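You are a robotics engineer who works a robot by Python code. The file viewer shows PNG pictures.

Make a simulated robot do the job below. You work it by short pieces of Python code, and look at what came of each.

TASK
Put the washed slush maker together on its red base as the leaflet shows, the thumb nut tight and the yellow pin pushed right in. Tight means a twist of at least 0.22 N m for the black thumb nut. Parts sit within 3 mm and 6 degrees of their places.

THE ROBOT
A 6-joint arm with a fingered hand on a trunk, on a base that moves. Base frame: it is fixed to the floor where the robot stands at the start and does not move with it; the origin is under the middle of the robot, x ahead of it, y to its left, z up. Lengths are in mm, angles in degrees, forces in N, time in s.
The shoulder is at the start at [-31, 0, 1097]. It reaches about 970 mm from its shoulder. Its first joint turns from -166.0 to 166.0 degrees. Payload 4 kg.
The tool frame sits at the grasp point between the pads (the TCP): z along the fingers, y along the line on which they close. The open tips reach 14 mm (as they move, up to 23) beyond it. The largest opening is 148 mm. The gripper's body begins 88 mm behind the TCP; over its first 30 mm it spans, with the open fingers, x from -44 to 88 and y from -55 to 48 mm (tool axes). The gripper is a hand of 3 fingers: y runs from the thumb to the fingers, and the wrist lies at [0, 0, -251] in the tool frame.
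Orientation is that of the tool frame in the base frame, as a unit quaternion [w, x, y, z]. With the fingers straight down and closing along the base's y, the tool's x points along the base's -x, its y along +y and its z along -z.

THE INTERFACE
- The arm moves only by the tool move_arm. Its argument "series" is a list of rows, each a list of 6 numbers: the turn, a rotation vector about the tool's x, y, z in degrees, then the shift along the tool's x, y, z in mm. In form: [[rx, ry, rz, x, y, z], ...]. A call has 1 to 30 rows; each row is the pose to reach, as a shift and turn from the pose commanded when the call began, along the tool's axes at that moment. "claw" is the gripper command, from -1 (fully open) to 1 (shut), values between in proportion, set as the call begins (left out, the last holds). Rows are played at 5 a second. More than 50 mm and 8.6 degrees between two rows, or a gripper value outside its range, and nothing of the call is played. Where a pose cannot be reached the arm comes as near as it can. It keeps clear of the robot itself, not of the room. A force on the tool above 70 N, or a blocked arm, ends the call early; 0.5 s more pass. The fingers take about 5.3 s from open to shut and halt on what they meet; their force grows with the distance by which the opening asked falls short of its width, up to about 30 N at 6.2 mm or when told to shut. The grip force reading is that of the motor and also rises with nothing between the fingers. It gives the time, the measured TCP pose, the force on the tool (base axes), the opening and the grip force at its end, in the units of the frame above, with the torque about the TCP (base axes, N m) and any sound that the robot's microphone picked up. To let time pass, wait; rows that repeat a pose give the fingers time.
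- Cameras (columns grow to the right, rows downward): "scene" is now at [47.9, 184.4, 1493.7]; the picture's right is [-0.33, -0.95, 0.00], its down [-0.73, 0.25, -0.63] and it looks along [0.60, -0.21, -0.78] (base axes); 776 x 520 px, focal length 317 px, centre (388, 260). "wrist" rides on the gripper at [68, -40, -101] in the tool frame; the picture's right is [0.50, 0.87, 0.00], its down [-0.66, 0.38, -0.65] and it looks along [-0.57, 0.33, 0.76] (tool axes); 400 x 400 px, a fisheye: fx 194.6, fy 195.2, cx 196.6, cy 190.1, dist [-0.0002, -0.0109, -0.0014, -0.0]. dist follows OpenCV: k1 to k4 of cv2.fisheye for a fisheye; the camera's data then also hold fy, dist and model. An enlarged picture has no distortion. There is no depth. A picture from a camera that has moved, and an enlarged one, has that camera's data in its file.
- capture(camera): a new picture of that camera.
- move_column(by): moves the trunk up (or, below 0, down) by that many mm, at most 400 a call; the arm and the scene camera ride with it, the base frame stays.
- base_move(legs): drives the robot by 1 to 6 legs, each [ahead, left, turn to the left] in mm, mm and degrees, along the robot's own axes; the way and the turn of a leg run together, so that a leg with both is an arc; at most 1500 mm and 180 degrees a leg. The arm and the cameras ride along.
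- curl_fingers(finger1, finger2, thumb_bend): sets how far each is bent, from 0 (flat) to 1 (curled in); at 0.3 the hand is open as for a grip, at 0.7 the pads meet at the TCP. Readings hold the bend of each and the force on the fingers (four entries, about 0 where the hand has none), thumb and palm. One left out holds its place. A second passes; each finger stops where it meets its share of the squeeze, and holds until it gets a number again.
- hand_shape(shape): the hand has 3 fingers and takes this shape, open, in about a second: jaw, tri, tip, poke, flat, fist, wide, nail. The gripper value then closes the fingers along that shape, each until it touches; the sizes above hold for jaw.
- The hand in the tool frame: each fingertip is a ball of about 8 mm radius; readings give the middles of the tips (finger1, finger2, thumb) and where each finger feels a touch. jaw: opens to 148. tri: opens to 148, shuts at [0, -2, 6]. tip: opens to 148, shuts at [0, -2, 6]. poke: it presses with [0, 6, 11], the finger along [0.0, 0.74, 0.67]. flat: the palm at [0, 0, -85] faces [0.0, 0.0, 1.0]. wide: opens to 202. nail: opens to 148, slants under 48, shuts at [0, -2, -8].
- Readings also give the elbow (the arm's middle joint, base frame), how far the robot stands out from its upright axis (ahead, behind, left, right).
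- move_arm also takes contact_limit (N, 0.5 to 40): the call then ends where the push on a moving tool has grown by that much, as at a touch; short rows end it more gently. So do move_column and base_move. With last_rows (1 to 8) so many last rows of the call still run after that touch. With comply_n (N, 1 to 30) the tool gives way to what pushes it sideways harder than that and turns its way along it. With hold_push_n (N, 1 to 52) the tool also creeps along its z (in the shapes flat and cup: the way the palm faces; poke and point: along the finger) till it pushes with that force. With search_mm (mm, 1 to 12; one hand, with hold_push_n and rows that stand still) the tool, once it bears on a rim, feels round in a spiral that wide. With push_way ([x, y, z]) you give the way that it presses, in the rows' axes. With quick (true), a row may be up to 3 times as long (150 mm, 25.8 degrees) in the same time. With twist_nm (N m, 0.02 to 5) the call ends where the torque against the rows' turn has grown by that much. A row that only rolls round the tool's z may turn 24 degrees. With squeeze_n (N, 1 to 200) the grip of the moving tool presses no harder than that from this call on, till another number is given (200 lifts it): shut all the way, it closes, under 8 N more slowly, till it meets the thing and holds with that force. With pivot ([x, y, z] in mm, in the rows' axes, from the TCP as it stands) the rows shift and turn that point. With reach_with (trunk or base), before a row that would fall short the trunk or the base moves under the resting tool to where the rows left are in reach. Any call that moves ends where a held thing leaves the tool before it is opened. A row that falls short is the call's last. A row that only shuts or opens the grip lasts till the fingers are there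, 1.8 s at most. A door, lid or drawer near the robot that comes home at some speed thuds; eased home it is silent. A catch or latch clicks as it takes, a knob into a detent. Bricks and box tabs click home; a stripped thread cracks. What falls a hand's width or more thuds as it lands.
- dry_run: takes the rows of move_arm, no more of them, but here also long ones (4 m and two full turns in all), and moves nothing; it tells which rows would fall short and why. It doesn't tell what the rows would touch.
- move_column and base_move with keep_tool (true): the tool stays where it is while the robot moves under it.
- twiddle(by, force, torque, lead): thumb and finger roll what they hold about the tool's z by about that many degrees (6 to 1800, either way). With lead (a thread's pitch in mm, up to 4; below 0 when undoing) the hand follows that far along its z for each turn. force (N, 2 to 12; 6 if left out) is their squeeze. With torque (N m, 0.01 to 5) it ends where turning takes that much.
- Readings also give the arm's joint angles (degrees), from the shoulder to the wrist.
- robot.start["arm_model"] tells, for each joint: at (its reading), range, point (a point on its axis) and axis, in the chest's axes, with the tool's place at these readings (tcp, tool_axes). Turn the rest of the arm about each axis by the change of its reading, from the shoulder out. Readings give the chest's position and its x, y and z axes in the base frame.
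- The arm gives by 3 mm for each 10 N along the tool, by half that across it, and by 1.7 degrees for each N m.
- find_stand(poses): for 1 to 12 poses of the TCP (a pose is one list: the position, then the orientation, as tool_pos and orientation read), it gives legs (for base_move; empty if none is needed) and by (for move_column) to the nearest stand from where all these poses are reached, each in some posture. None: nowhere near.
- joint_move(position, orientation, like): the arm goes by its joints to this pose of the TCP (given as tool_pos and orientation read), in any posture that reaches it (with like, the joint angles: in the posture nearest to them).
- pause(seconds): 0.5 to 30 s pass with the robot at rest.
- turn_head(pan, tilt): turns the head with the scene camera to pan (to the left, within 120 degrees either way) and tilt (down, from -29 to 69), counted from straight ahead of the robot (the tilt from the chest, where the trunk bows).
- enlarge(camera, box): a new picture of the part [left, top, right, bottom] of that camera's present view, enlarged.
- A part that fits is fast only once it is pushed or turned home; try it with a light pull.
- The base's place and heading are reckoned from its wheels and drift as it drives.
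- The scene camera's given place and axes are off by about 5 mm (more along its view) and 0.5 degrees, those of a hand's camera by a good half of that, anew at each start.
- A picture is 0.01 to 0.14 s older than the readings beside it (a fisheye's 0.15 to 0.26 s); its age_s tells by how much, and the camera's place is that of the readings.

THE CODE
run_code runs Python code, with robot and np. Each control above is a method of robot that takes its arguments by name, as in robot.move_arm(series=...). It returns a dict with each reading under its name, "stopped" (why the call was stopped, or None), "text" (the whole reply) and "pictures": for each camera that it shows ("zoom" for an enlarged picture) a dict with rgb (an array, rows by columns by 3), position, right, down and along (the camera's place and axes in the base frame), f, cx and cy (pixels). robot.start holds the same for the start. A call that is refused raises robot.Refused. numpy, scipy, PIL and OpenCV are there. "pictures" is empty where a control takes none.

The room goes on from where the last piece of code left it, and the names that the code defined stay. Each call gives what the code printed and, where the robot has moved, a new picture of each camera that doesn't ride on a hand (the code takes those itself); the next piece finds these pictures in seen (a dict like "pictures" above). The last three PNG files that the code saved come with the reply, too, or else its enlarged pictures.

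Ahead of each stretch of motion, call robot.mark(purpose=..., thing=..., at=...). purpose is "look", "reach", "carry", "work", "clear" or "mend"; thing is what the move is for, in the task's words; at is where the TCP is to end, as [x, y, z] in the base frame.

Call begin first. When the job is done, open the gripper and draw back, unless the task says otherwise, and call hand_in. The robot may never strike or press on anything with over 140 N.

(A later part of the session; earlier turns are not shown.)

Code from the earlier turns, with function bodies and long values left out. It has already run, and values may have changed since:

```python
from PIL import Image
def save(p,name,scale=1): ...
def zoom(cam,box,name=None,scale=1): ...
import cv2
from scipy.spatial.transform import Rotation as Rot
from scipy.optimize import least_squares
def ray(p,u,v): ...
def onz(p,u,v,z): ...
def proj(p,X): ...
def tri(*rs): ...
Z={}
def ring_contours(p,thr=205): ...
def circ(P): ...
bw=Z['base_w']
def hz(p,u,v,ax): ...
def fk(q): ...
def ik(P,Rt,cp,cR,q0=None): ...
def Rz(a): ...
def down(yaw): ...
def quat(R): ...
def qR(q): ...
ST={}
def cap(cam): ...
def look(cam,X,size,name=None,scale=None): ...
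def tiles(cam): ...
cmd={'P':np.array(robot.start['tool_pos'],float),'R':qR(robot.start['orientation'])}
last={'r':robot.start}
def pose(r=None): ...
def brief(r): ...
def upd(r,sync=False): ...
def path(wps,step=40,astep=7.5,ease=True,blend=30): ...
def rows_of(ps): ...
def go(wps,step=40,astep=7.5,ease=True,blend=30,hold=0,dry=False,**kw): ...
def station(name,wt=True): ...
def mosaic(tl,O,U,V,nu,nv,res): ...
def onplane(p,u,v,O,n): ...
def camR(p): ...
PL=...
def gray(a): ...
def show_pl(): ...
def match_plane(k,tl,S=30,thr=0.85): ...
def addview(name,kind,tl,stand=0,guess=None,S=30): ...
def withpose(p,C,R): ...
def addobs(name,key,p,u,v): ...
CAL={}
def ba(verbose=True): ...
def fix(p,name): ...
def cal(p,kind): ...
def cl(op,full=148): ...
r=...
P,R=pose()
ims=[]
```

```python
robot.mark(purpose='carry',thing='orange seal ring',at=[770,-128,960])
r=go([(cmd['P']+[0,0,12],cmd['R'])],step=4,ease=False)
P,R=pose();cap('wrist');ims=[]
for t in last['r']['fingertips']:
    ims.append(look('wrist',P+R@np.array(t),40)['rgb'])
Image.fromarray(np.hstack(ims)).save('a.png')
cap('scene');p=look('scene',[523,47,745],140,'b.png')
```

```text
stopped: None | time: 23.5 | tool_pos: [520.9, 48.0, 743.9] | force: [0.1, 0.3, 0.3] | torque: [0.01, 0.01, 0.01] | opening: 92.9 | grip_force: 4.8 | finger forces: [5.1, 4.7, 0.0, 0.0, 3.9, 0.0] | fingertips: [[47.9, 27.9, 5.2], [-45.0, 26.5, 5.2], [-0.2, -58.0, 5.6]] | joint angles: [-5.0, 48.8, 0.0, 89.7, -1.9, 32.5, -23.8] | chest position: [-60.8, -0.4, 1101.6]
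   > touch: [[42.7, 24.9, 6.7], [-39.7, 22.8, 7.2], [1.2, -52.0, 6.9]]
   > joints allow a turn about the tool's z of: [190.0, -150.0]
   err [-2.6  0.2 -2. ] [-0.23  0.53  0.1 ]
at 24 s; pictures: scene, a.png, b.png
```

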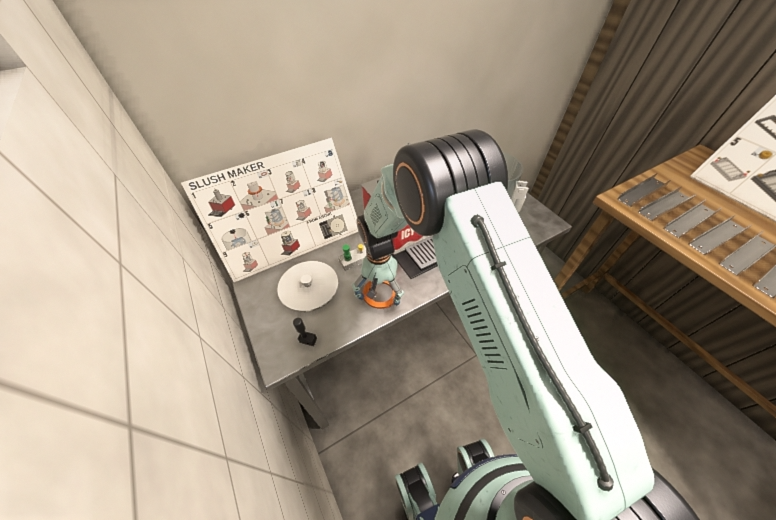

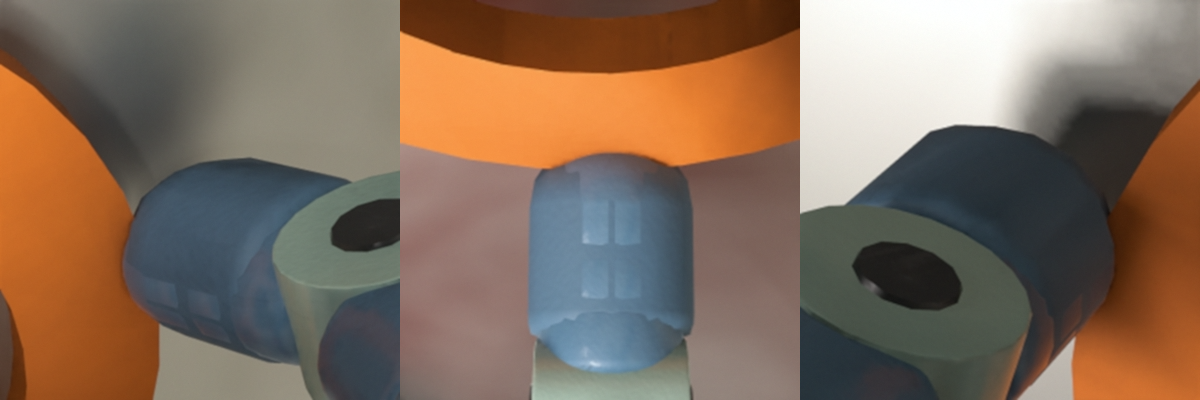

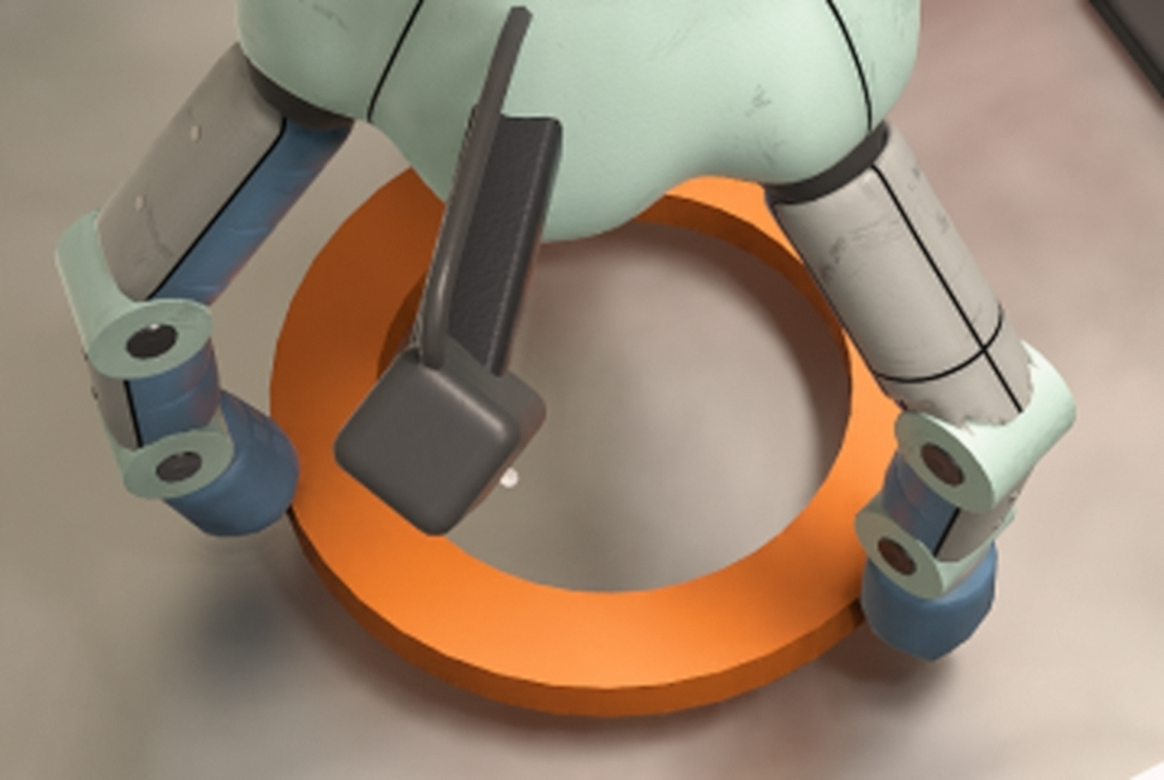

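```python
def omask(p):
    a=p['rgb'].astype(np.float32); return cv2.GaussianBlur((a[...,0]-a[...,2])/(a.sum(2)+1),(0,0),0.7)
def ringpts(p,thr=0.25):
    m=cv2.resize(omask(p),None,fx=4,fy=4,interpolation=cv2.INTER_CUBIC)
    cs,h=cv2.findContours((m>thr).astype(np.uint8),cv2.RETR_CCOMP,cv2.CHAIN_APPROX_NONE)
    cs=sorted(cs,key=lambda c:-len(c))[:2]
    return [(c[::8,0,:]+0.5)/4-0.5 for c in cs]
# nominal mount (mean of readings) and calibrated mount, in the tool frame
def mount():
    Cs=[];Rs=[]
    for s in ST.values():
        P_,R_=pose(s['r']);Cs.append(R_.T@(s['wrist']['position']-P_));Rs.append(R_.T@camR(s['wrist']))
    return np.mean(Cs,0),Rot.from_matrix(np.array(Rs)).mean().as_matrix()
def intool(p):
    C,R=mount();return cal(withpose(p,C,R),'wrist')
def fitring(p):
    q=intool(p);o,i=ringpts(p);C=q['position']
    Do=np.array([ray(q,*x)[1] for x in o]);Di=np.array([ray(q,*x)[1] for x in i])
    def f(x):
        Rr=Rot.from_rotvec(np.radians([x[3],x[4],0])).as_matrix();c=Rr.T@(C-x[:3]);out=[]
        for D,rad,fn in ((Do,50,np.minimum),(Di,x[5],np.maximum)):
            d=D@Rr;rr=[np.linalg.norm(c[:2]+d[:,:2]*((z-c[2])/d[:,2])[:,None],axis=1) for z in (0,x[6])]
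            out.append(fn(*rr)-rad)
        return np.concatenate(out)
    s=least_squares(f,[0,0,6,0,0,35,8],loss='cauchy',f_scale=0.15);return s.x,np.median(abs(s.fun))
RB=[115,88,280,230]
pa=zoom('wrist',RB);print(fitring(pa))
r=go([(cmd['P']+[0,0,24],cmd['R'])],step=2.5,ease=False)
pb=zoom('wrist',RB);print(fitring(pb))
Image.fromarray(np.hstack([pa['rgb'],pb['rgb'],np.clip(128+3*(pb['rgb'].astype(int)-pa['rgb']),0,255).astype(np.uint8)])).save('a.png')
```

```text
(array([ 0.65,  0.61,  5.48,  0.94, -0.55, 34.73,  9.12]), np.float64(0.12458179565743421))
stopped: None | time: 25.8 | tool_pos: [523.0, 47.5, 769.0] | force: [0.3, -0.7, -0.1] | torque: [-0.02, 0.0, -0.04] | opening: 92.9 | grip_force: 5.2 | finger forces: [5.0, 4.6, 0.0, 0.0, 3.8, 0.1] | fingertips: [[47.9, 27.9, 5.2], [-45.0, 26.5, 5.2], [-0.2, -58.0, 5.6]] | joint angles: [-5.0, 46.0, 0.0, 90.6, -1.8, 34.5, -23.9] | chest position: [-60.9, -0.4, 1101.6]
   > touch: [[42.7, 24.6, 6.6], [-39.5, 22.1, 7.0], [1.7, -52.2, 6.5]]
   > joints allow a turn about the tool's z of: [190.0, -140.0]
   err [-0.5 -0.3 -0.9] [-0.28  0.43  0.1 ]
(array([ 0.74,  0.48,  5.38,  0.91, -0.58, 34.94,  8.05]), np.float64(0.09826284681237496))
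at 26 s; pictures: scene, a.png
```

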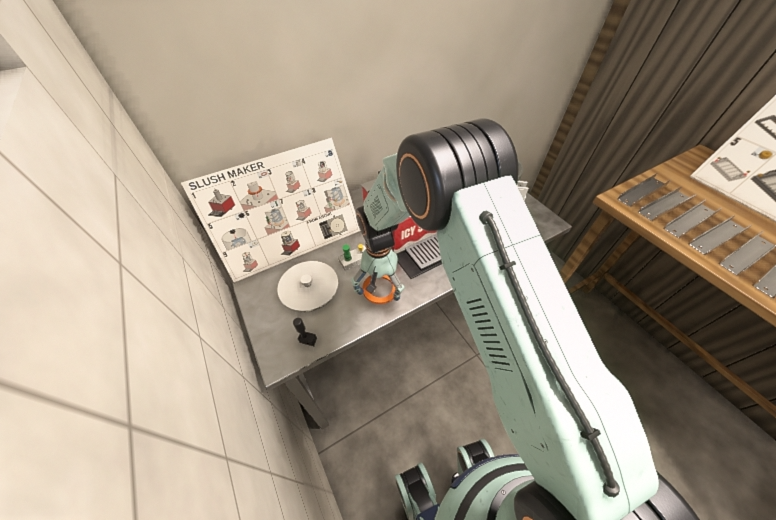

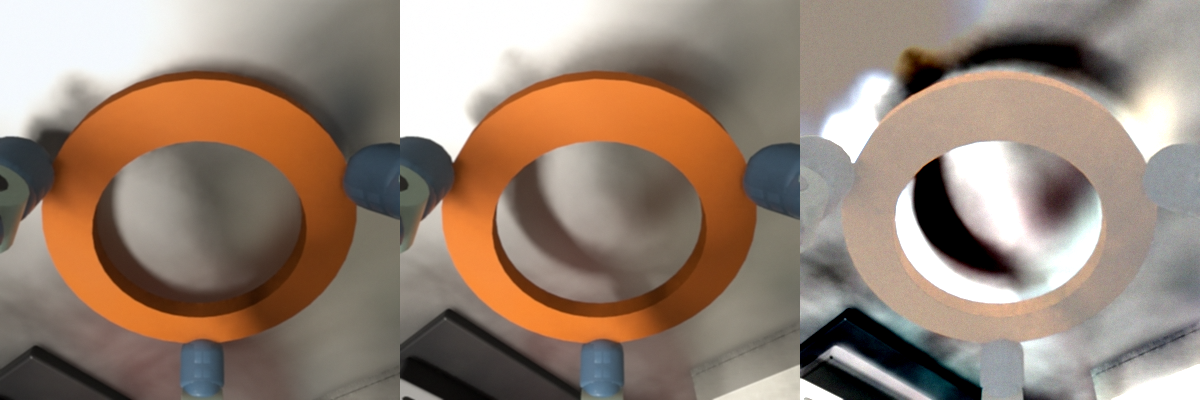

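```python
def measured():
    P,R=pose();w=cap('wrist');C,Rm=mount();R2=camR(w)@Rm.T;P2=w['position']-R2@C
    return (P+P2)/2,Rot.from_matrix(np.array([R,R2])).mean().as_matrix()
def resync():
    P,R=measured();print('resync',P-cmd['P'],np.degrees(Rot.from_matrix(R@cmd['R'].T).as_rotvec()));cmd['P'],cmd['R']=P,R
resync()
r=go([([495,0,1105],down(-60))],step=28)
s=station('s4'); save(s['wrist'],'a.png',2.5)
print(fitring(zoom('wrist',RB)))
addview('s4w','wrist',s['wt']);ba()
Z['cyl_w4']=look('wrist',[770,-128,960],200,'b.png')
```

```text
resync [-0.03 -0.72 -1.7 ] [-0.27  0.44  0.01]
stopped: None | time: 29.0 | tool_pos: [493.5, -0.9, 1105.3] | force: [0.4, -0.2, 0.1] | torque: [0.01, -0.01, 0.02] | opening: 93.2 | grip_force: 4.8 | finger forces: [5.1, 4.4, 0.0, 0.0, 3.8, 0.0] | fingertips: [[47.9, 27.9, 5.2], [-44.6, 26.2, 5.9], [-0.2, -58.0, 5.6]] | joint angles: [0.2, 14.5, 0.0, 84.3, 0.1, 72.2, -29.9] | chest position: [-60.8, -0.4, 1101.6]
   > touch: [[43.1, 25.0, 6.9], [-40.1, 23.1, 7.6], [1.5, -52.0, 6.1]]
   > joints allow a turn about the tool's z of: [200.0, -140.0]
   err [-1.5 -0.9  0.3] [-0.   -0.   -0.16]
(array([ 0.24,  0.28,  6.38,  0.49,  0.16, 34.74,  7.1 ]), np.float64(0.10587336539177983))
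s4w {'leaf': 50, 'front': 0, 'grill': 16}
wrist [ 2.81  0.98  2.43 -0.4  -0.03 -0.07] [1.08 1.94 2.23 0.1  0.17 0.19]
scene [-2.36 -2.92 -8.11 -0.33 -0.24  0.2 ] [1.73 2.12 2.5  0.1  0.17 0.2 ]
stands []
s0s [-0.   -0.03 -0.    0.    0.   -0.  ] 86 med 0.25
s1s [ 0.01  0.04  0.02 -0.   -0.   -0.  ] 147 med 0.24
s0w [-0.15  0.1   1.43 -0.09 -0.14  0.08] 99 med 0.2
s1w [-0.38 -0.62  0.18 -0.01  0.07  0.11] 82 med 0.21
s2w [ 0.57 -0.41  0.56  0.09 -0.09 -0.14] 18 med 0.17
s3w [-0.79 -0.26 -1.12  0.01  0.03 -0.06] 64 med 0.22
s4w [ 0.72  1.15 -1.09  0.03 -0.07  0.01] 66 med 0.33
at 29 s; pictures: scene, a.png, b.png
```

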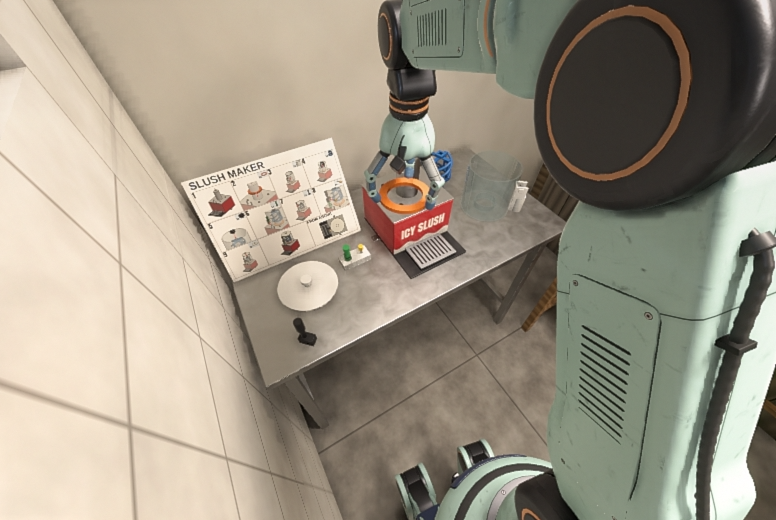

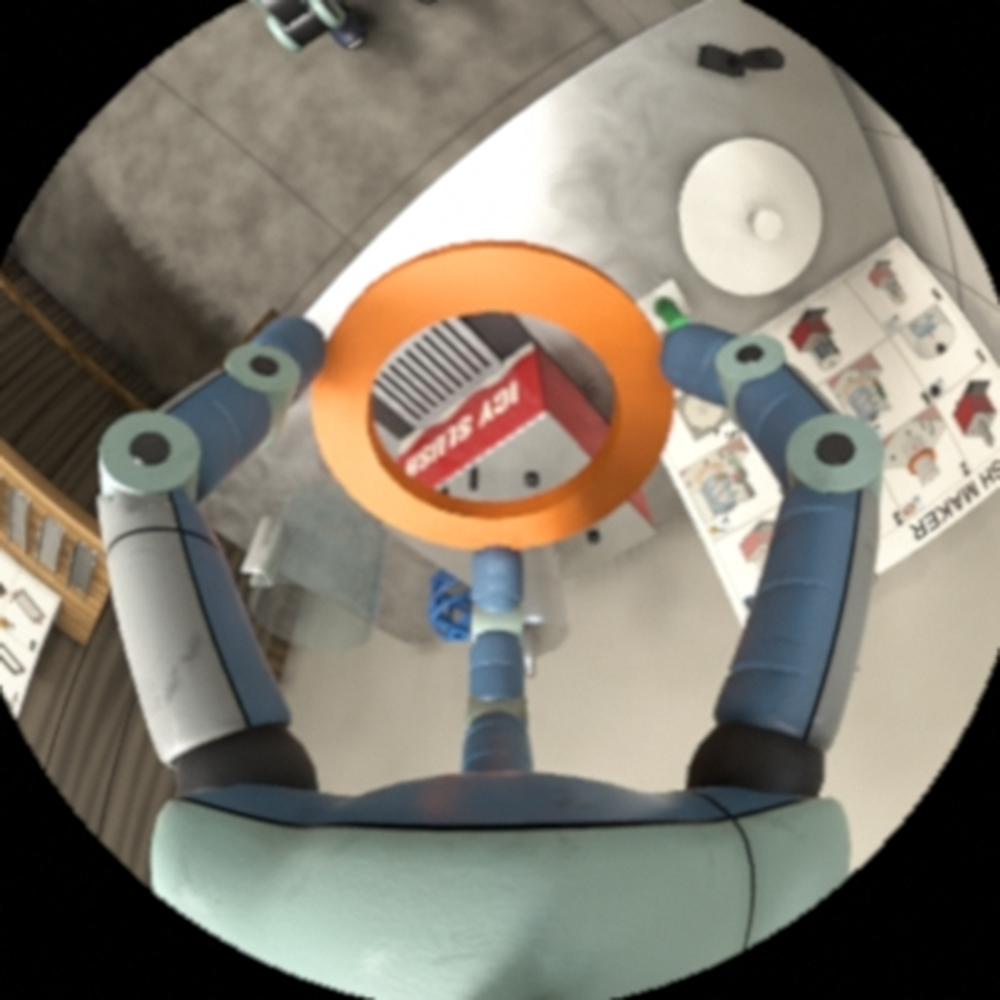

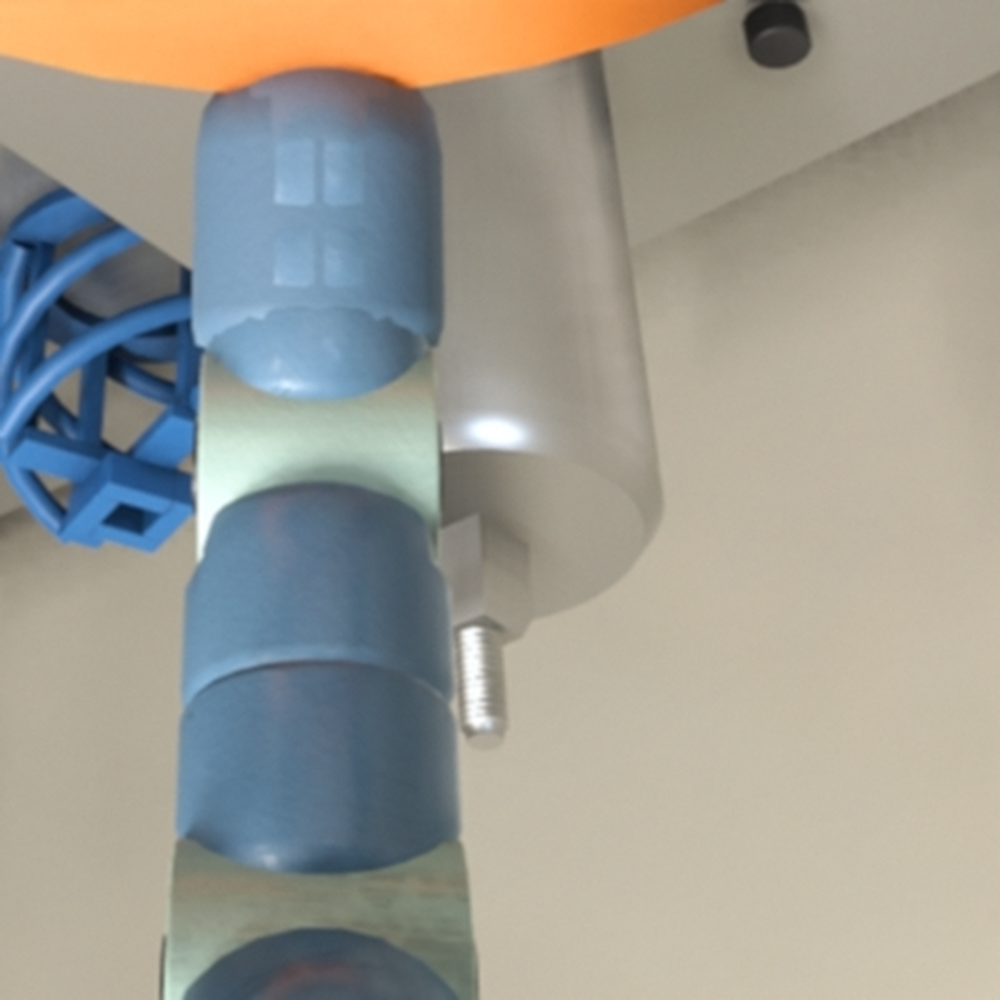

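```python
ST['s4']['st']=[zoom('scene',[x,y,x+129,y+86]) for x in (170,270,370,450) for y in (125,200,275)]
Z['bowl_s4']=zoom('scene',[445,143,545,228],'a.png',1.7)
Z['aug_s4']=zoom('scene',[415,135,480,200],'b.png',1.5)
Z['bowl_w4']=look('wrist',[765,-450,800],280,'c.png')
p=fix(Z['cyl_w4'],'s4w');p0=fix(bw,'s0w')
print(tri(ray(p,486/2.5,741/2.5),ray(p0,85/2.5,996/2.5)))
for n,(u,v) in dict(tip=(486,741),sq=(480,628),top=(475,535)).items(): print(n,hz(p,u/2.5,v/2.5,np.array([768,-124.])))
```

```text
(array([ 764.71, -118.32, 1032.6 ]), [1.13, 1.13])
tip [ 769.86 -120.02 1031.14]
sq [ 769.98 -119.75 1011.4 ]
top [ 770.08 -119.53  993.95]
at 29 s; pictures: a.png, b.png, c.png
```

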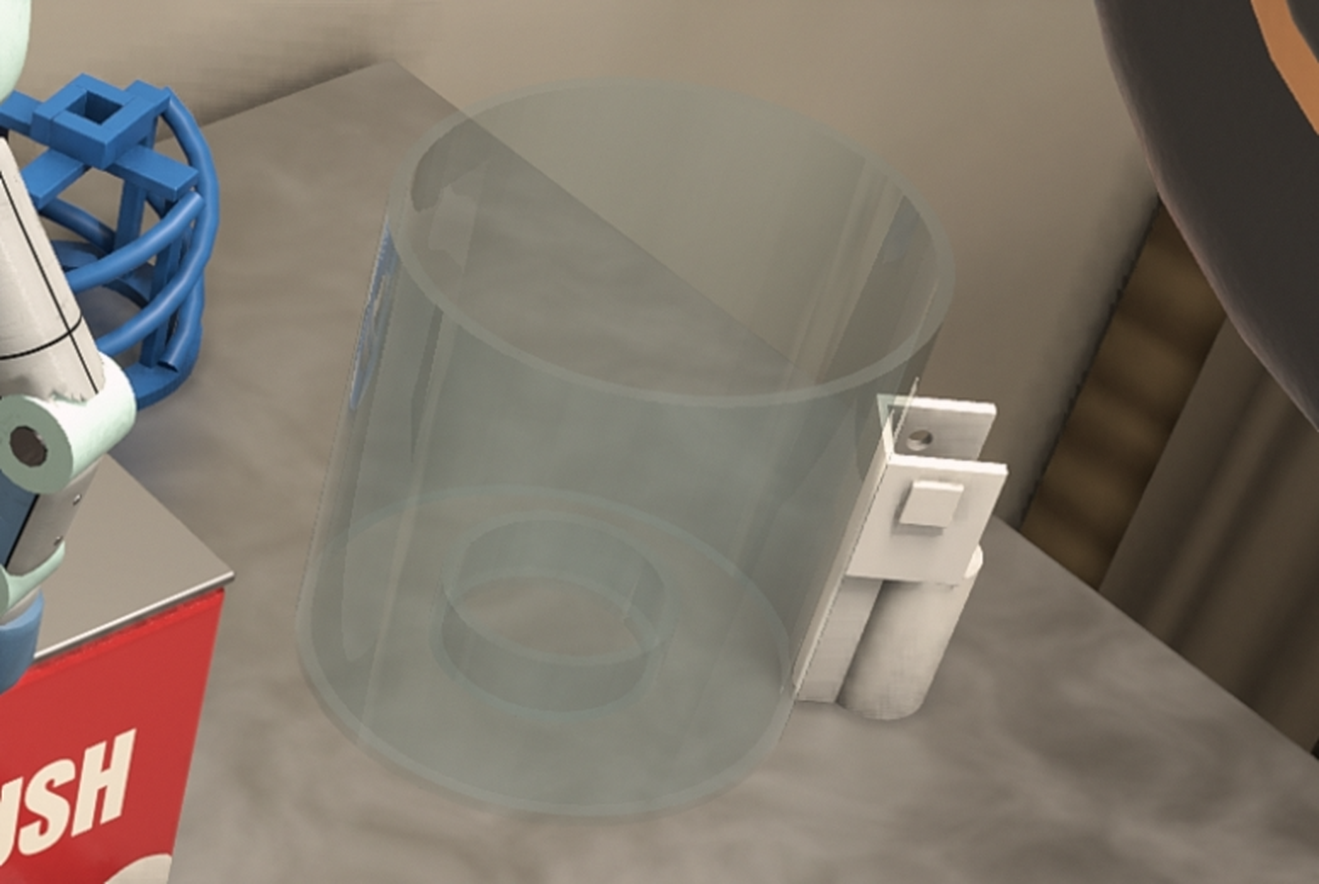

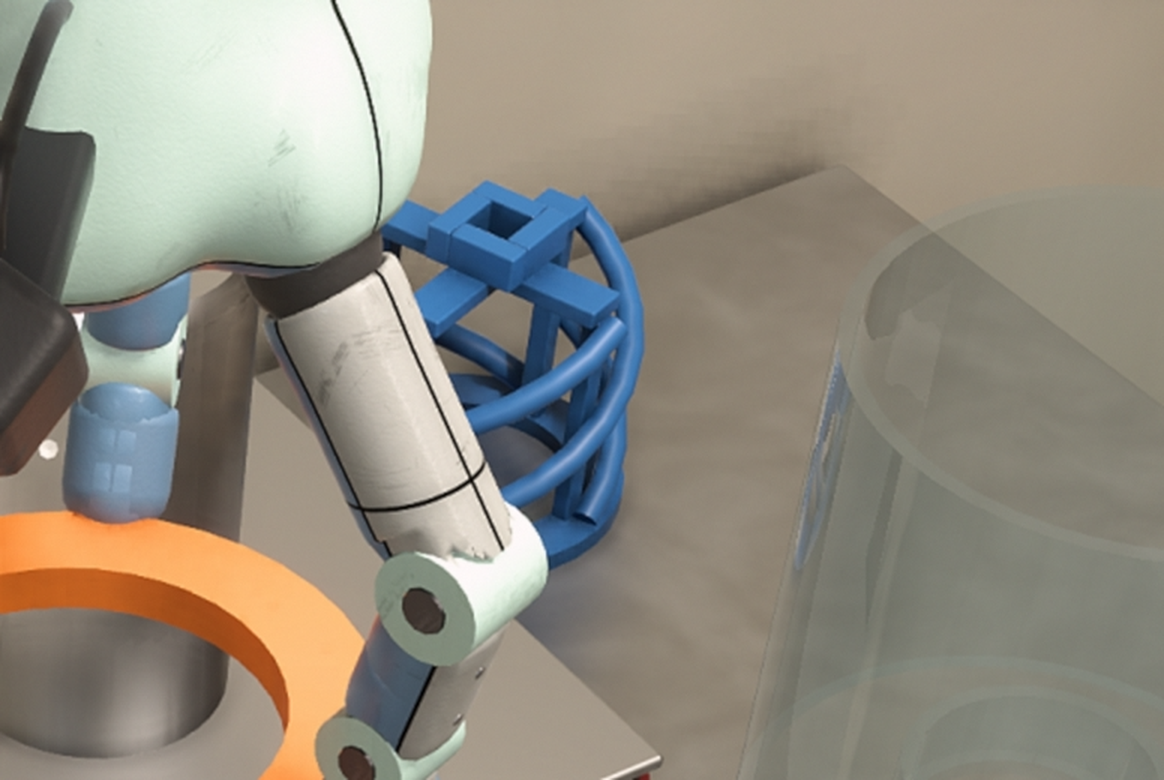

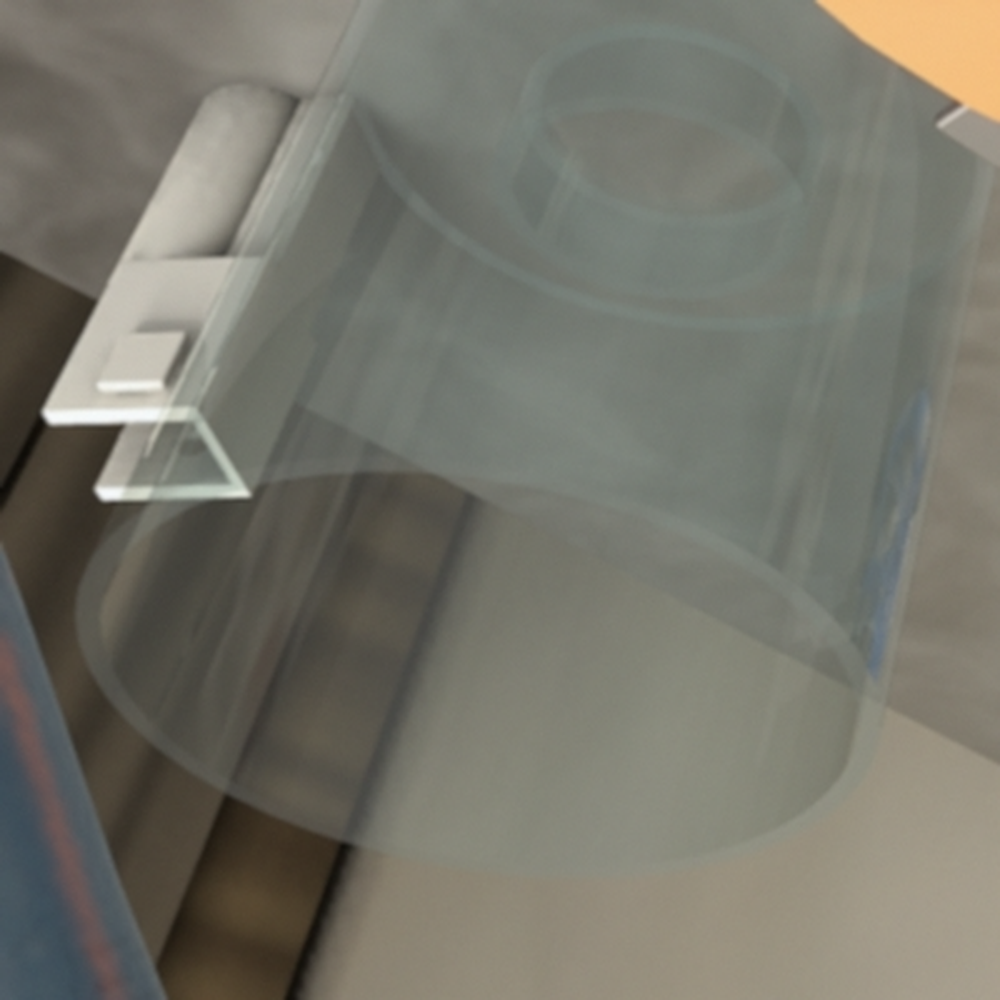

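```python
addview('s4s','scene',ST['s4']['st'])
print('auger hub',tri(ray(cal(Z['aug_s4'],'scene'),498/1.5,220/1.5),ray(p,128/2.5,517/2.5)))
r=upd(robot.base_move(legs=[[251,-283,15]]),sync=True);brief(r);print(r['robot x, y, heading'],r['stands out'])
s=station('s5'); save(s['wrist'],'a.png',2.5)
print(fitring(zoom('wrist',RB)))
```

```text
s4s {'leaf': 110, 'front': 29, 'grill': 18}
auger hub (array([ 985.16, -342.44,  820.47]), [0.34, 0.34])
stopped: None | time: 32.4 | tool_pos: [761.8, -110.1, 1106.2] | force: [-0.5, -1.0, -0.2] | torque: [0.01, -0.01, -0.01] | opening: 93.1 | grip_force: 4.8 | finger forces: [5.1, 4.7, 0.0, 0.0, 4.1, 0.0] | fingertips: [[47.1, 27.8, 4.7], [-44.8, 26.4, 6.4], [-0.2, -58.0, 5.6]] | joint angles: [0.1, 14.6, 0.0, 84.2, 0.0, 72.3, -29.9] | chest position: [228.1, -256.2, 1101.8]
   > touch: [[42.9, 25.8, 7.2], [-40.3, 22.6, 7.1], [0.7, -51.8, 6.3]]
[287.0, -242.7, 15.2] [568.0, 293.0, 353.0, 260.0]
(array([ 0.8 ,  2.84,  5.88,  0.77,  0.23, 34.82,  7.35]), np.float64(0.08013089695479891))
at 32 s; pictures: scene, a.png
```

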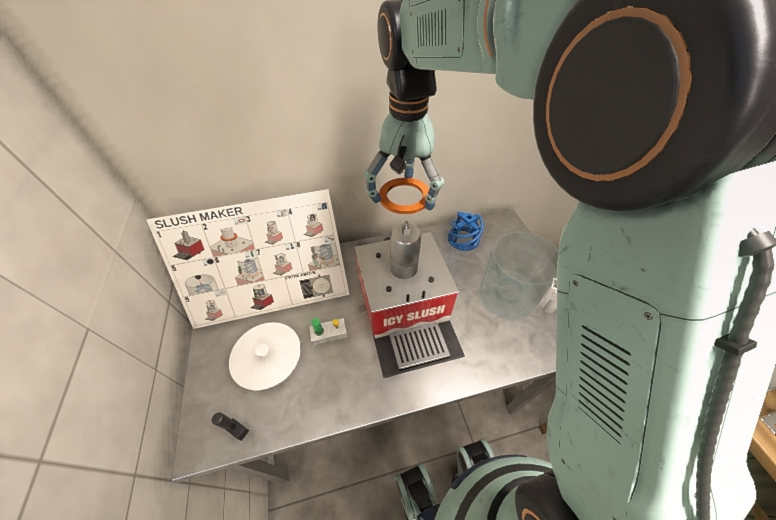

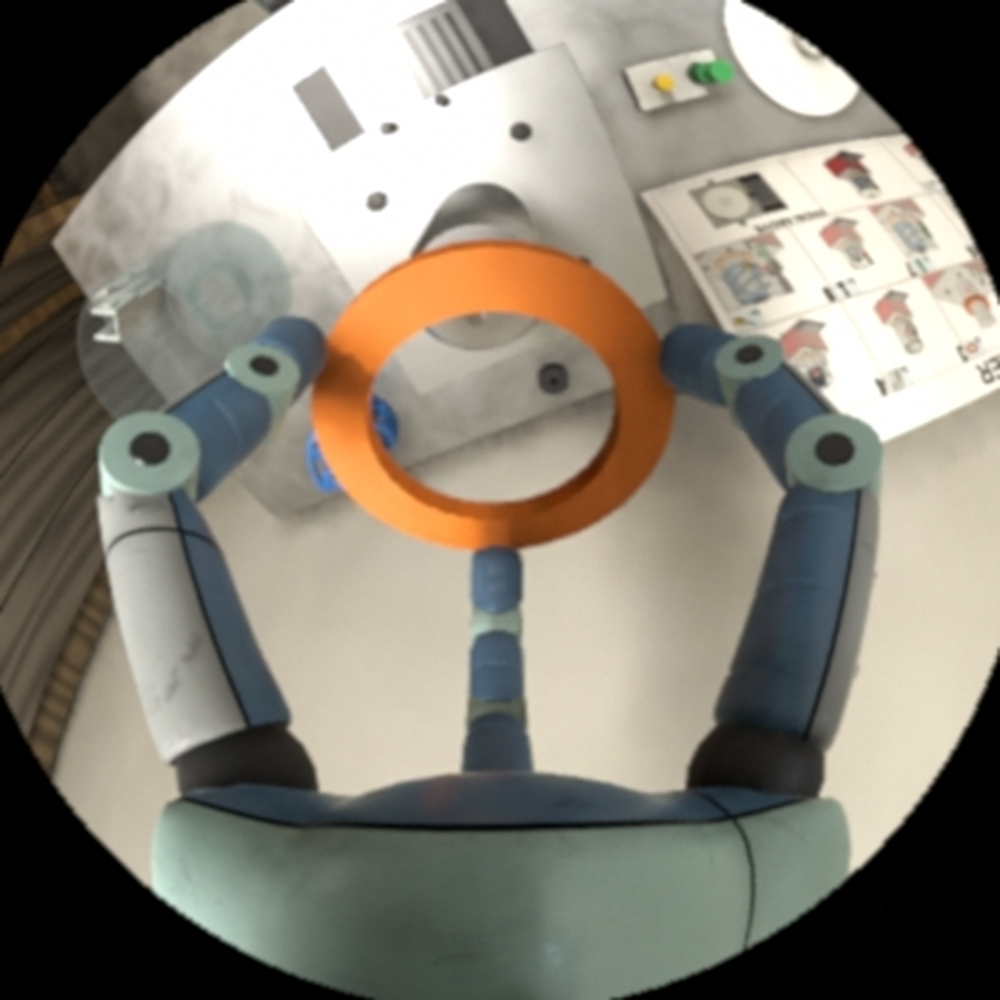

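```python
for k in ST:
    P_,R_=pose(ST[k]['r']);w=ST[k]['wrist'];print(k,R_.T@(w['position']-P_),w['position'],ST[k]['wt'][0]['position'],ST[k]['wt'][-1]['position'],np.round(ST[k]['wt'][0]['along'],4).tolist(),np.round(ST[k]['wt'][-1]['along'],4).tolist())
print([t['position'] for t in ST['s5']['wt'][:8]])
ST['s5']['st']=[zoom('scene',[x,y,x+129,y+86]) for x in (140,250,360,450) for y in (180,255,330)]
Z['top_s5']=look('scene',[767,-119,930],230,'a.png')
Z['top_w5']=zoom('wrist',[140,60,250,175],'b.png',2.5)
Z['sq_s5']=look('scene',[767,-119,1005],80,'c.png')
```

```text
s0 [  68.4  -40.9 -102.8] [ 308.8  224.  1197. ] [ 308.8  224.  1197. ] [ 308.8  224.  1197. ] [0.5667, 0.3263, -0.7565] [0.5667, 0.3263, -0.7565]
s1 [  69.56  -38.77 -102.34] [ 452.7   87.8 1003.4] [ 452.7   87.8 1003.4] [ 452.7   87.8 1003.4] [0.5654, -0.3264, -0.7575] [0.5654, -0.3264, -0.7575]
s2 [  70.09  -40.23 -100.04] [452.3  90.2 837.1] [452.3  90.2 837.1] [452.3  90.2 837.1] [0.5671, -0.3277, -0.7556] [0.5671, -0.3277, -0.7556]
s3 [  67.26  -39.92 -101.9 ] [446.6  80.9 958.1] [446.6  80.9 958.1] [446.6  80.9 958.1] [0.5675, -0.3262, -0.756] [0.5676, -0.3262, -0.7559]
s4 [  67.21  -40.99 -101.6 ] [ 424.5   37.  1206.9] [ 424.5   37.  1206.9] [ 424.5   37.  1206.9] [0.5667, -0.328, -0.7558] [0.5667, -0.328, -0.7558]
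s5 [  67.4   -39.12 -100.8 ] [ 686.4  -90.4 1207. ] [ 686.4  -90.4 1207. ] [ 686.4  -90.4 1207. ] [0.6328, -0.1658, -0.7563] [0.6328, -0.1658, -0.7563]
[array([ 686.4,  -90.4, 1207. ]), array([ 686.4,  -90.4, 1207. ]), array([ 686.4,  -90.4, 1207. ]), array([ 686.4,  -90.4, 1207. ]), array([ 686.4,  -90.4, 1207. ]), array([ 686.4,  -90.4, 1207. ]), array([ 686.4,  -90.4, 1207. ]), array([ 686.4,  -90.4, 1207. ])]
at 32 s; pictures: a.png, b.png, c.png
```

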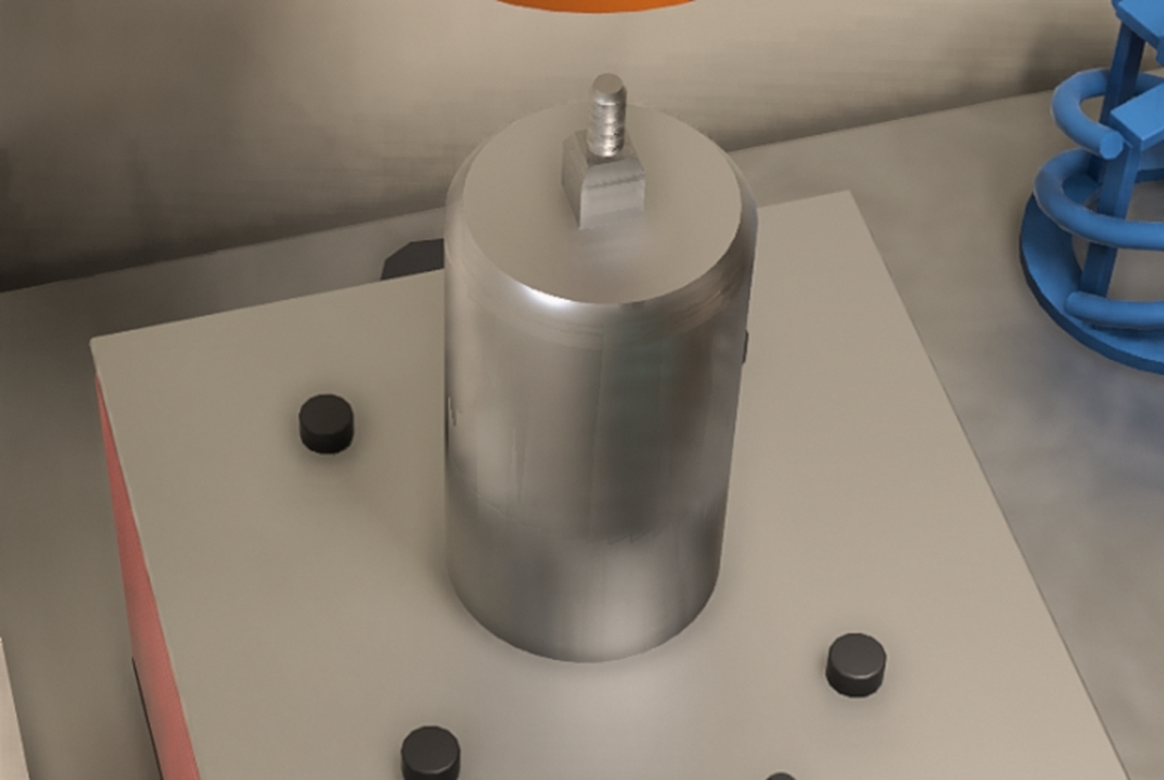

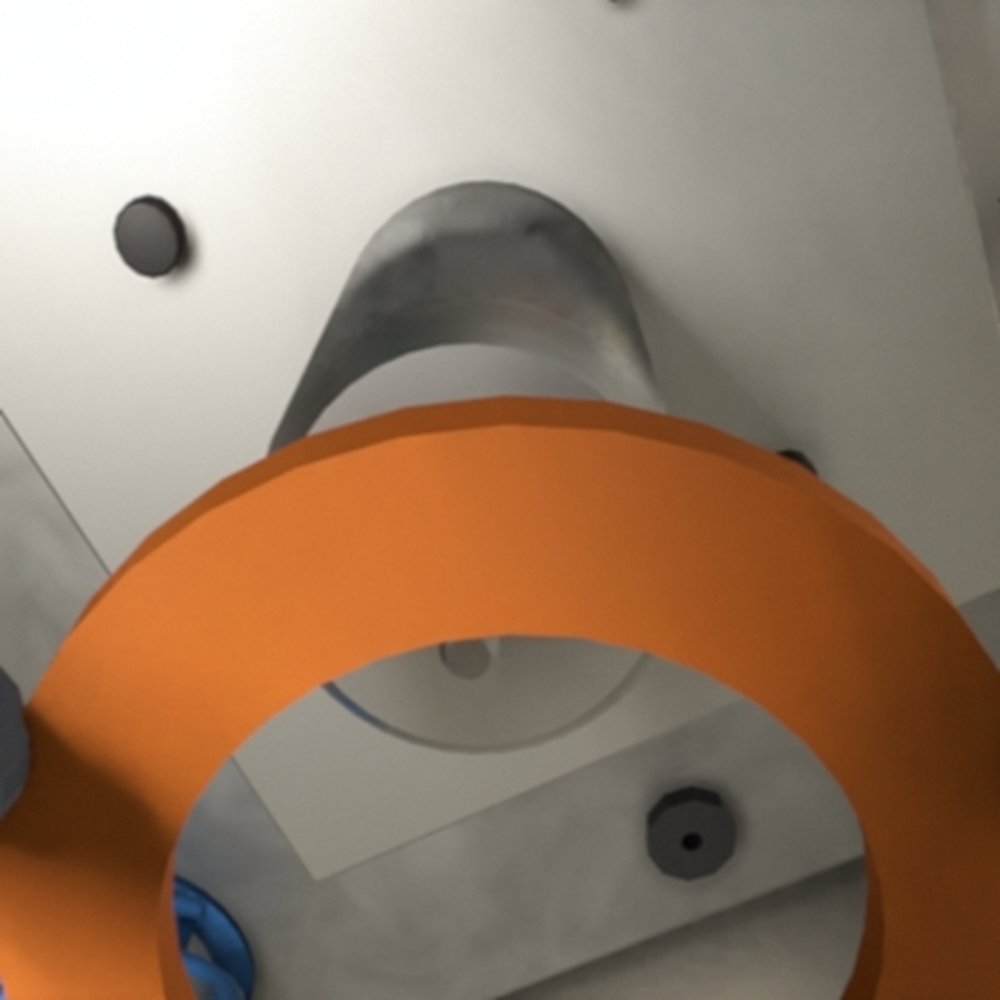

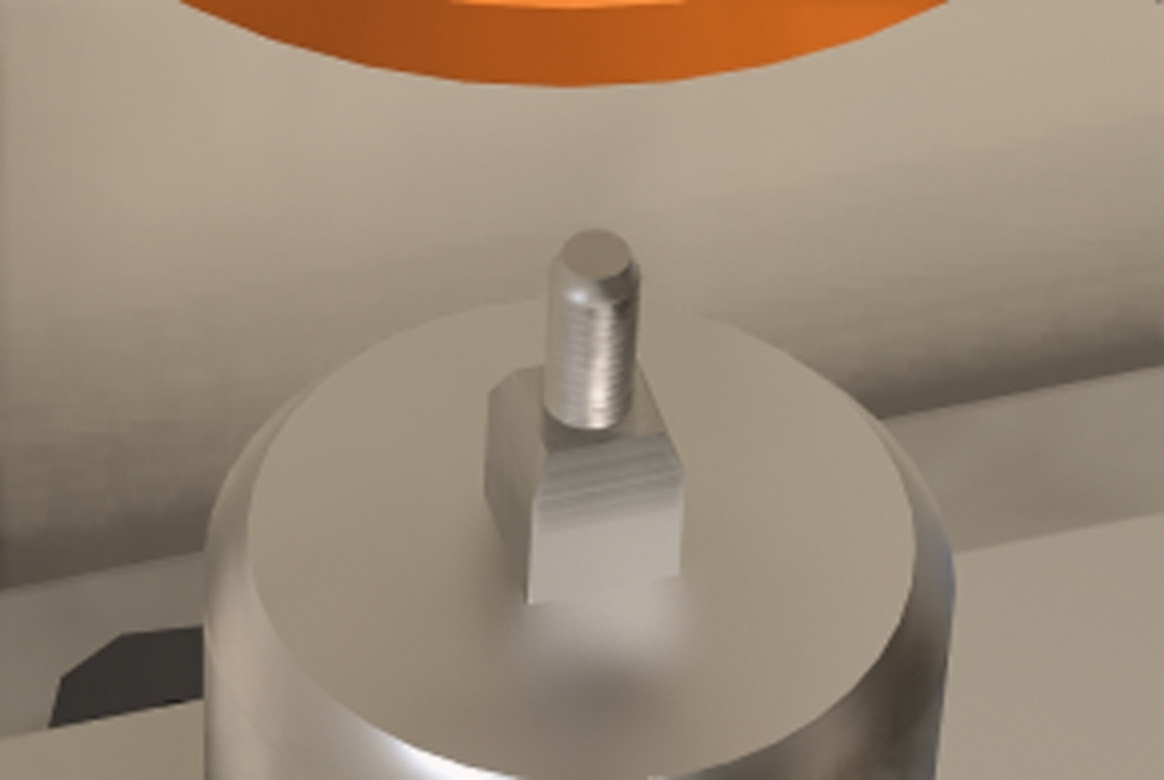

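```python
addview('s5s','scene',ST['s5']['st'],stand=1,S=40);addview('s5w','wrist',ST['s5']['wt'],stand=1,S=40)
ba()
TL={'s0s':ST['s0']['st'],'s1s':ST['s1']['st'],'s4s':ST['s4']['st'],'s5s':ST['s5']['st']}
for i in range(6): TL[f's{i}w']=ST[f's{i}']['wt']
def replane(k,ref):
    pl=PL[k];X=np.array([v for q,v in CAL['X'].items() if q[0]==k])
    for it in range(3):
        c=X.mean(0);n=np.linalg.svd(X-c)[2][2];d=(X-c)@n;X=X[abs(d)<3*d.std()]
    print(k,c,np.round(n,4).tolist(),d.std())
    if k=='grill': n=np.array([0,0,1.])
    pl['O']=pl['O']-((pl['O']-c)@n)*n;u=pl['U']-(pl['U']@n)*n;u/=np.linalg.norm(u);v=np.cross(n,u);v*=np.sign(v@pl['V']);pl['U'],pl['V']=u,v
    a,ok=mosaic([fix(t,ref) for t in TL[ref]],pl['O'],u,v,int(pl['w']/pl['res']),int(pl['h']/pl['res']),pl['res'])
    pl['img']=a;g=cv2.GaussianBlur(gray(a),(0,0),1.0);pl['g']=g
    m=np.zeros(g.shape,np.uint8);b=pl['half']+8;m[b:-b,b:-b]=1
    if k!='grill': pl['pts']=np.round(cv2.goodFeaturesToTrack(g,{'leaf':110,'front':30}[k],0.05,22,mask=m,blockSize=7)[:,0,:]).astype(int)
replane('leaf','s5s');replane('front','s4s');replane('grill','s5s')
Image.fromarray(show_pl()).save('a.png')
# finger2 mid-plane from the open hand
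q=[t for t in ST['s1']['wt']];C0,R0=mount()
e=np.array([-np.cos(np.radians(30)),np.sin(np.radians(30)),0]);lat=np.array([.5,.866,0])
A=e*35+[0,0,-85];B=e*82+[0,0,6];d=(B-A)/np.linalg.norm(B-A)
a,_=mosaic([withpose(t,C0,R0) for t in q],A-lat*15,d,lat,1200,301,0.1);a[150,::4]=(255,0,0)
for y in (70,230): a[y,::4]=(255,255,0)
Image.fromarray(a).save('b.png')
```

```text
s5s {'leaf': 110, 'front': 0, 'grill': 18}
s5w {'leaf': 0, 'front': 0, 'grill': 0}
wrist [ 2.42  0.72  2.33 -0.36 -0.01 -0.04] [1.04 1.92 2.22 0.08 0.17 0.19]
scene [-2.21 -3.43 -7.83 -0.39 -0.24  0.23] [1.51 1.97 2.48 0.07 0.16 0.2 ]
stands [-8.53  5.08 -0.06]
s0s [ 0.   -0.06 -0.06  0.    0.   -0.  ] 91 med 0.3
s1s [ 0.05  0.02 -0.04 -0.    0.   -0.  ] 154 med 0.16
s0w [-0.14  0.1   1.65 -0.05 -0.13  0.08] 99 med 0.27
s1w [-0.4  -0.64  0.18 -0.02  0.08  0.11] 82 med 0.24
s2w [ 0.54 -0.37  0.55  0.09 -0.09 -0.12] 18 med 0.27
s3w [-0.85 -0.21 -1.12  0.01  0.04 -0.06] 64 med 0.3
s4w [ 0.81  1.1  -1.31  0.03 -0.05  0.01] 66 med 0.41
s4s [-0.05  0.04 -0.01  0.    0.    0.  ] 154 med 0.15
s5s [ 0.   -0.    0.12  0.   -0.   -0.  ] 128 med 0.21
s5w [0. 0. 0. 0. 0. 0.] 0 med None
leaf [825.9  276.66 873.05] [0.8508, 0.1625, -0.4997] 0.14858938409782016
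front [ 657.9  -133.86  804.48] [0.9822, 0.1876, 0.0029] 0.18111234324997139
grill [ 610.67 -142.35  741.21] [-0.0001, 0.0014, 1.0] 0.04935868901758053
at 32 s; pictures: a.png, b.png
```

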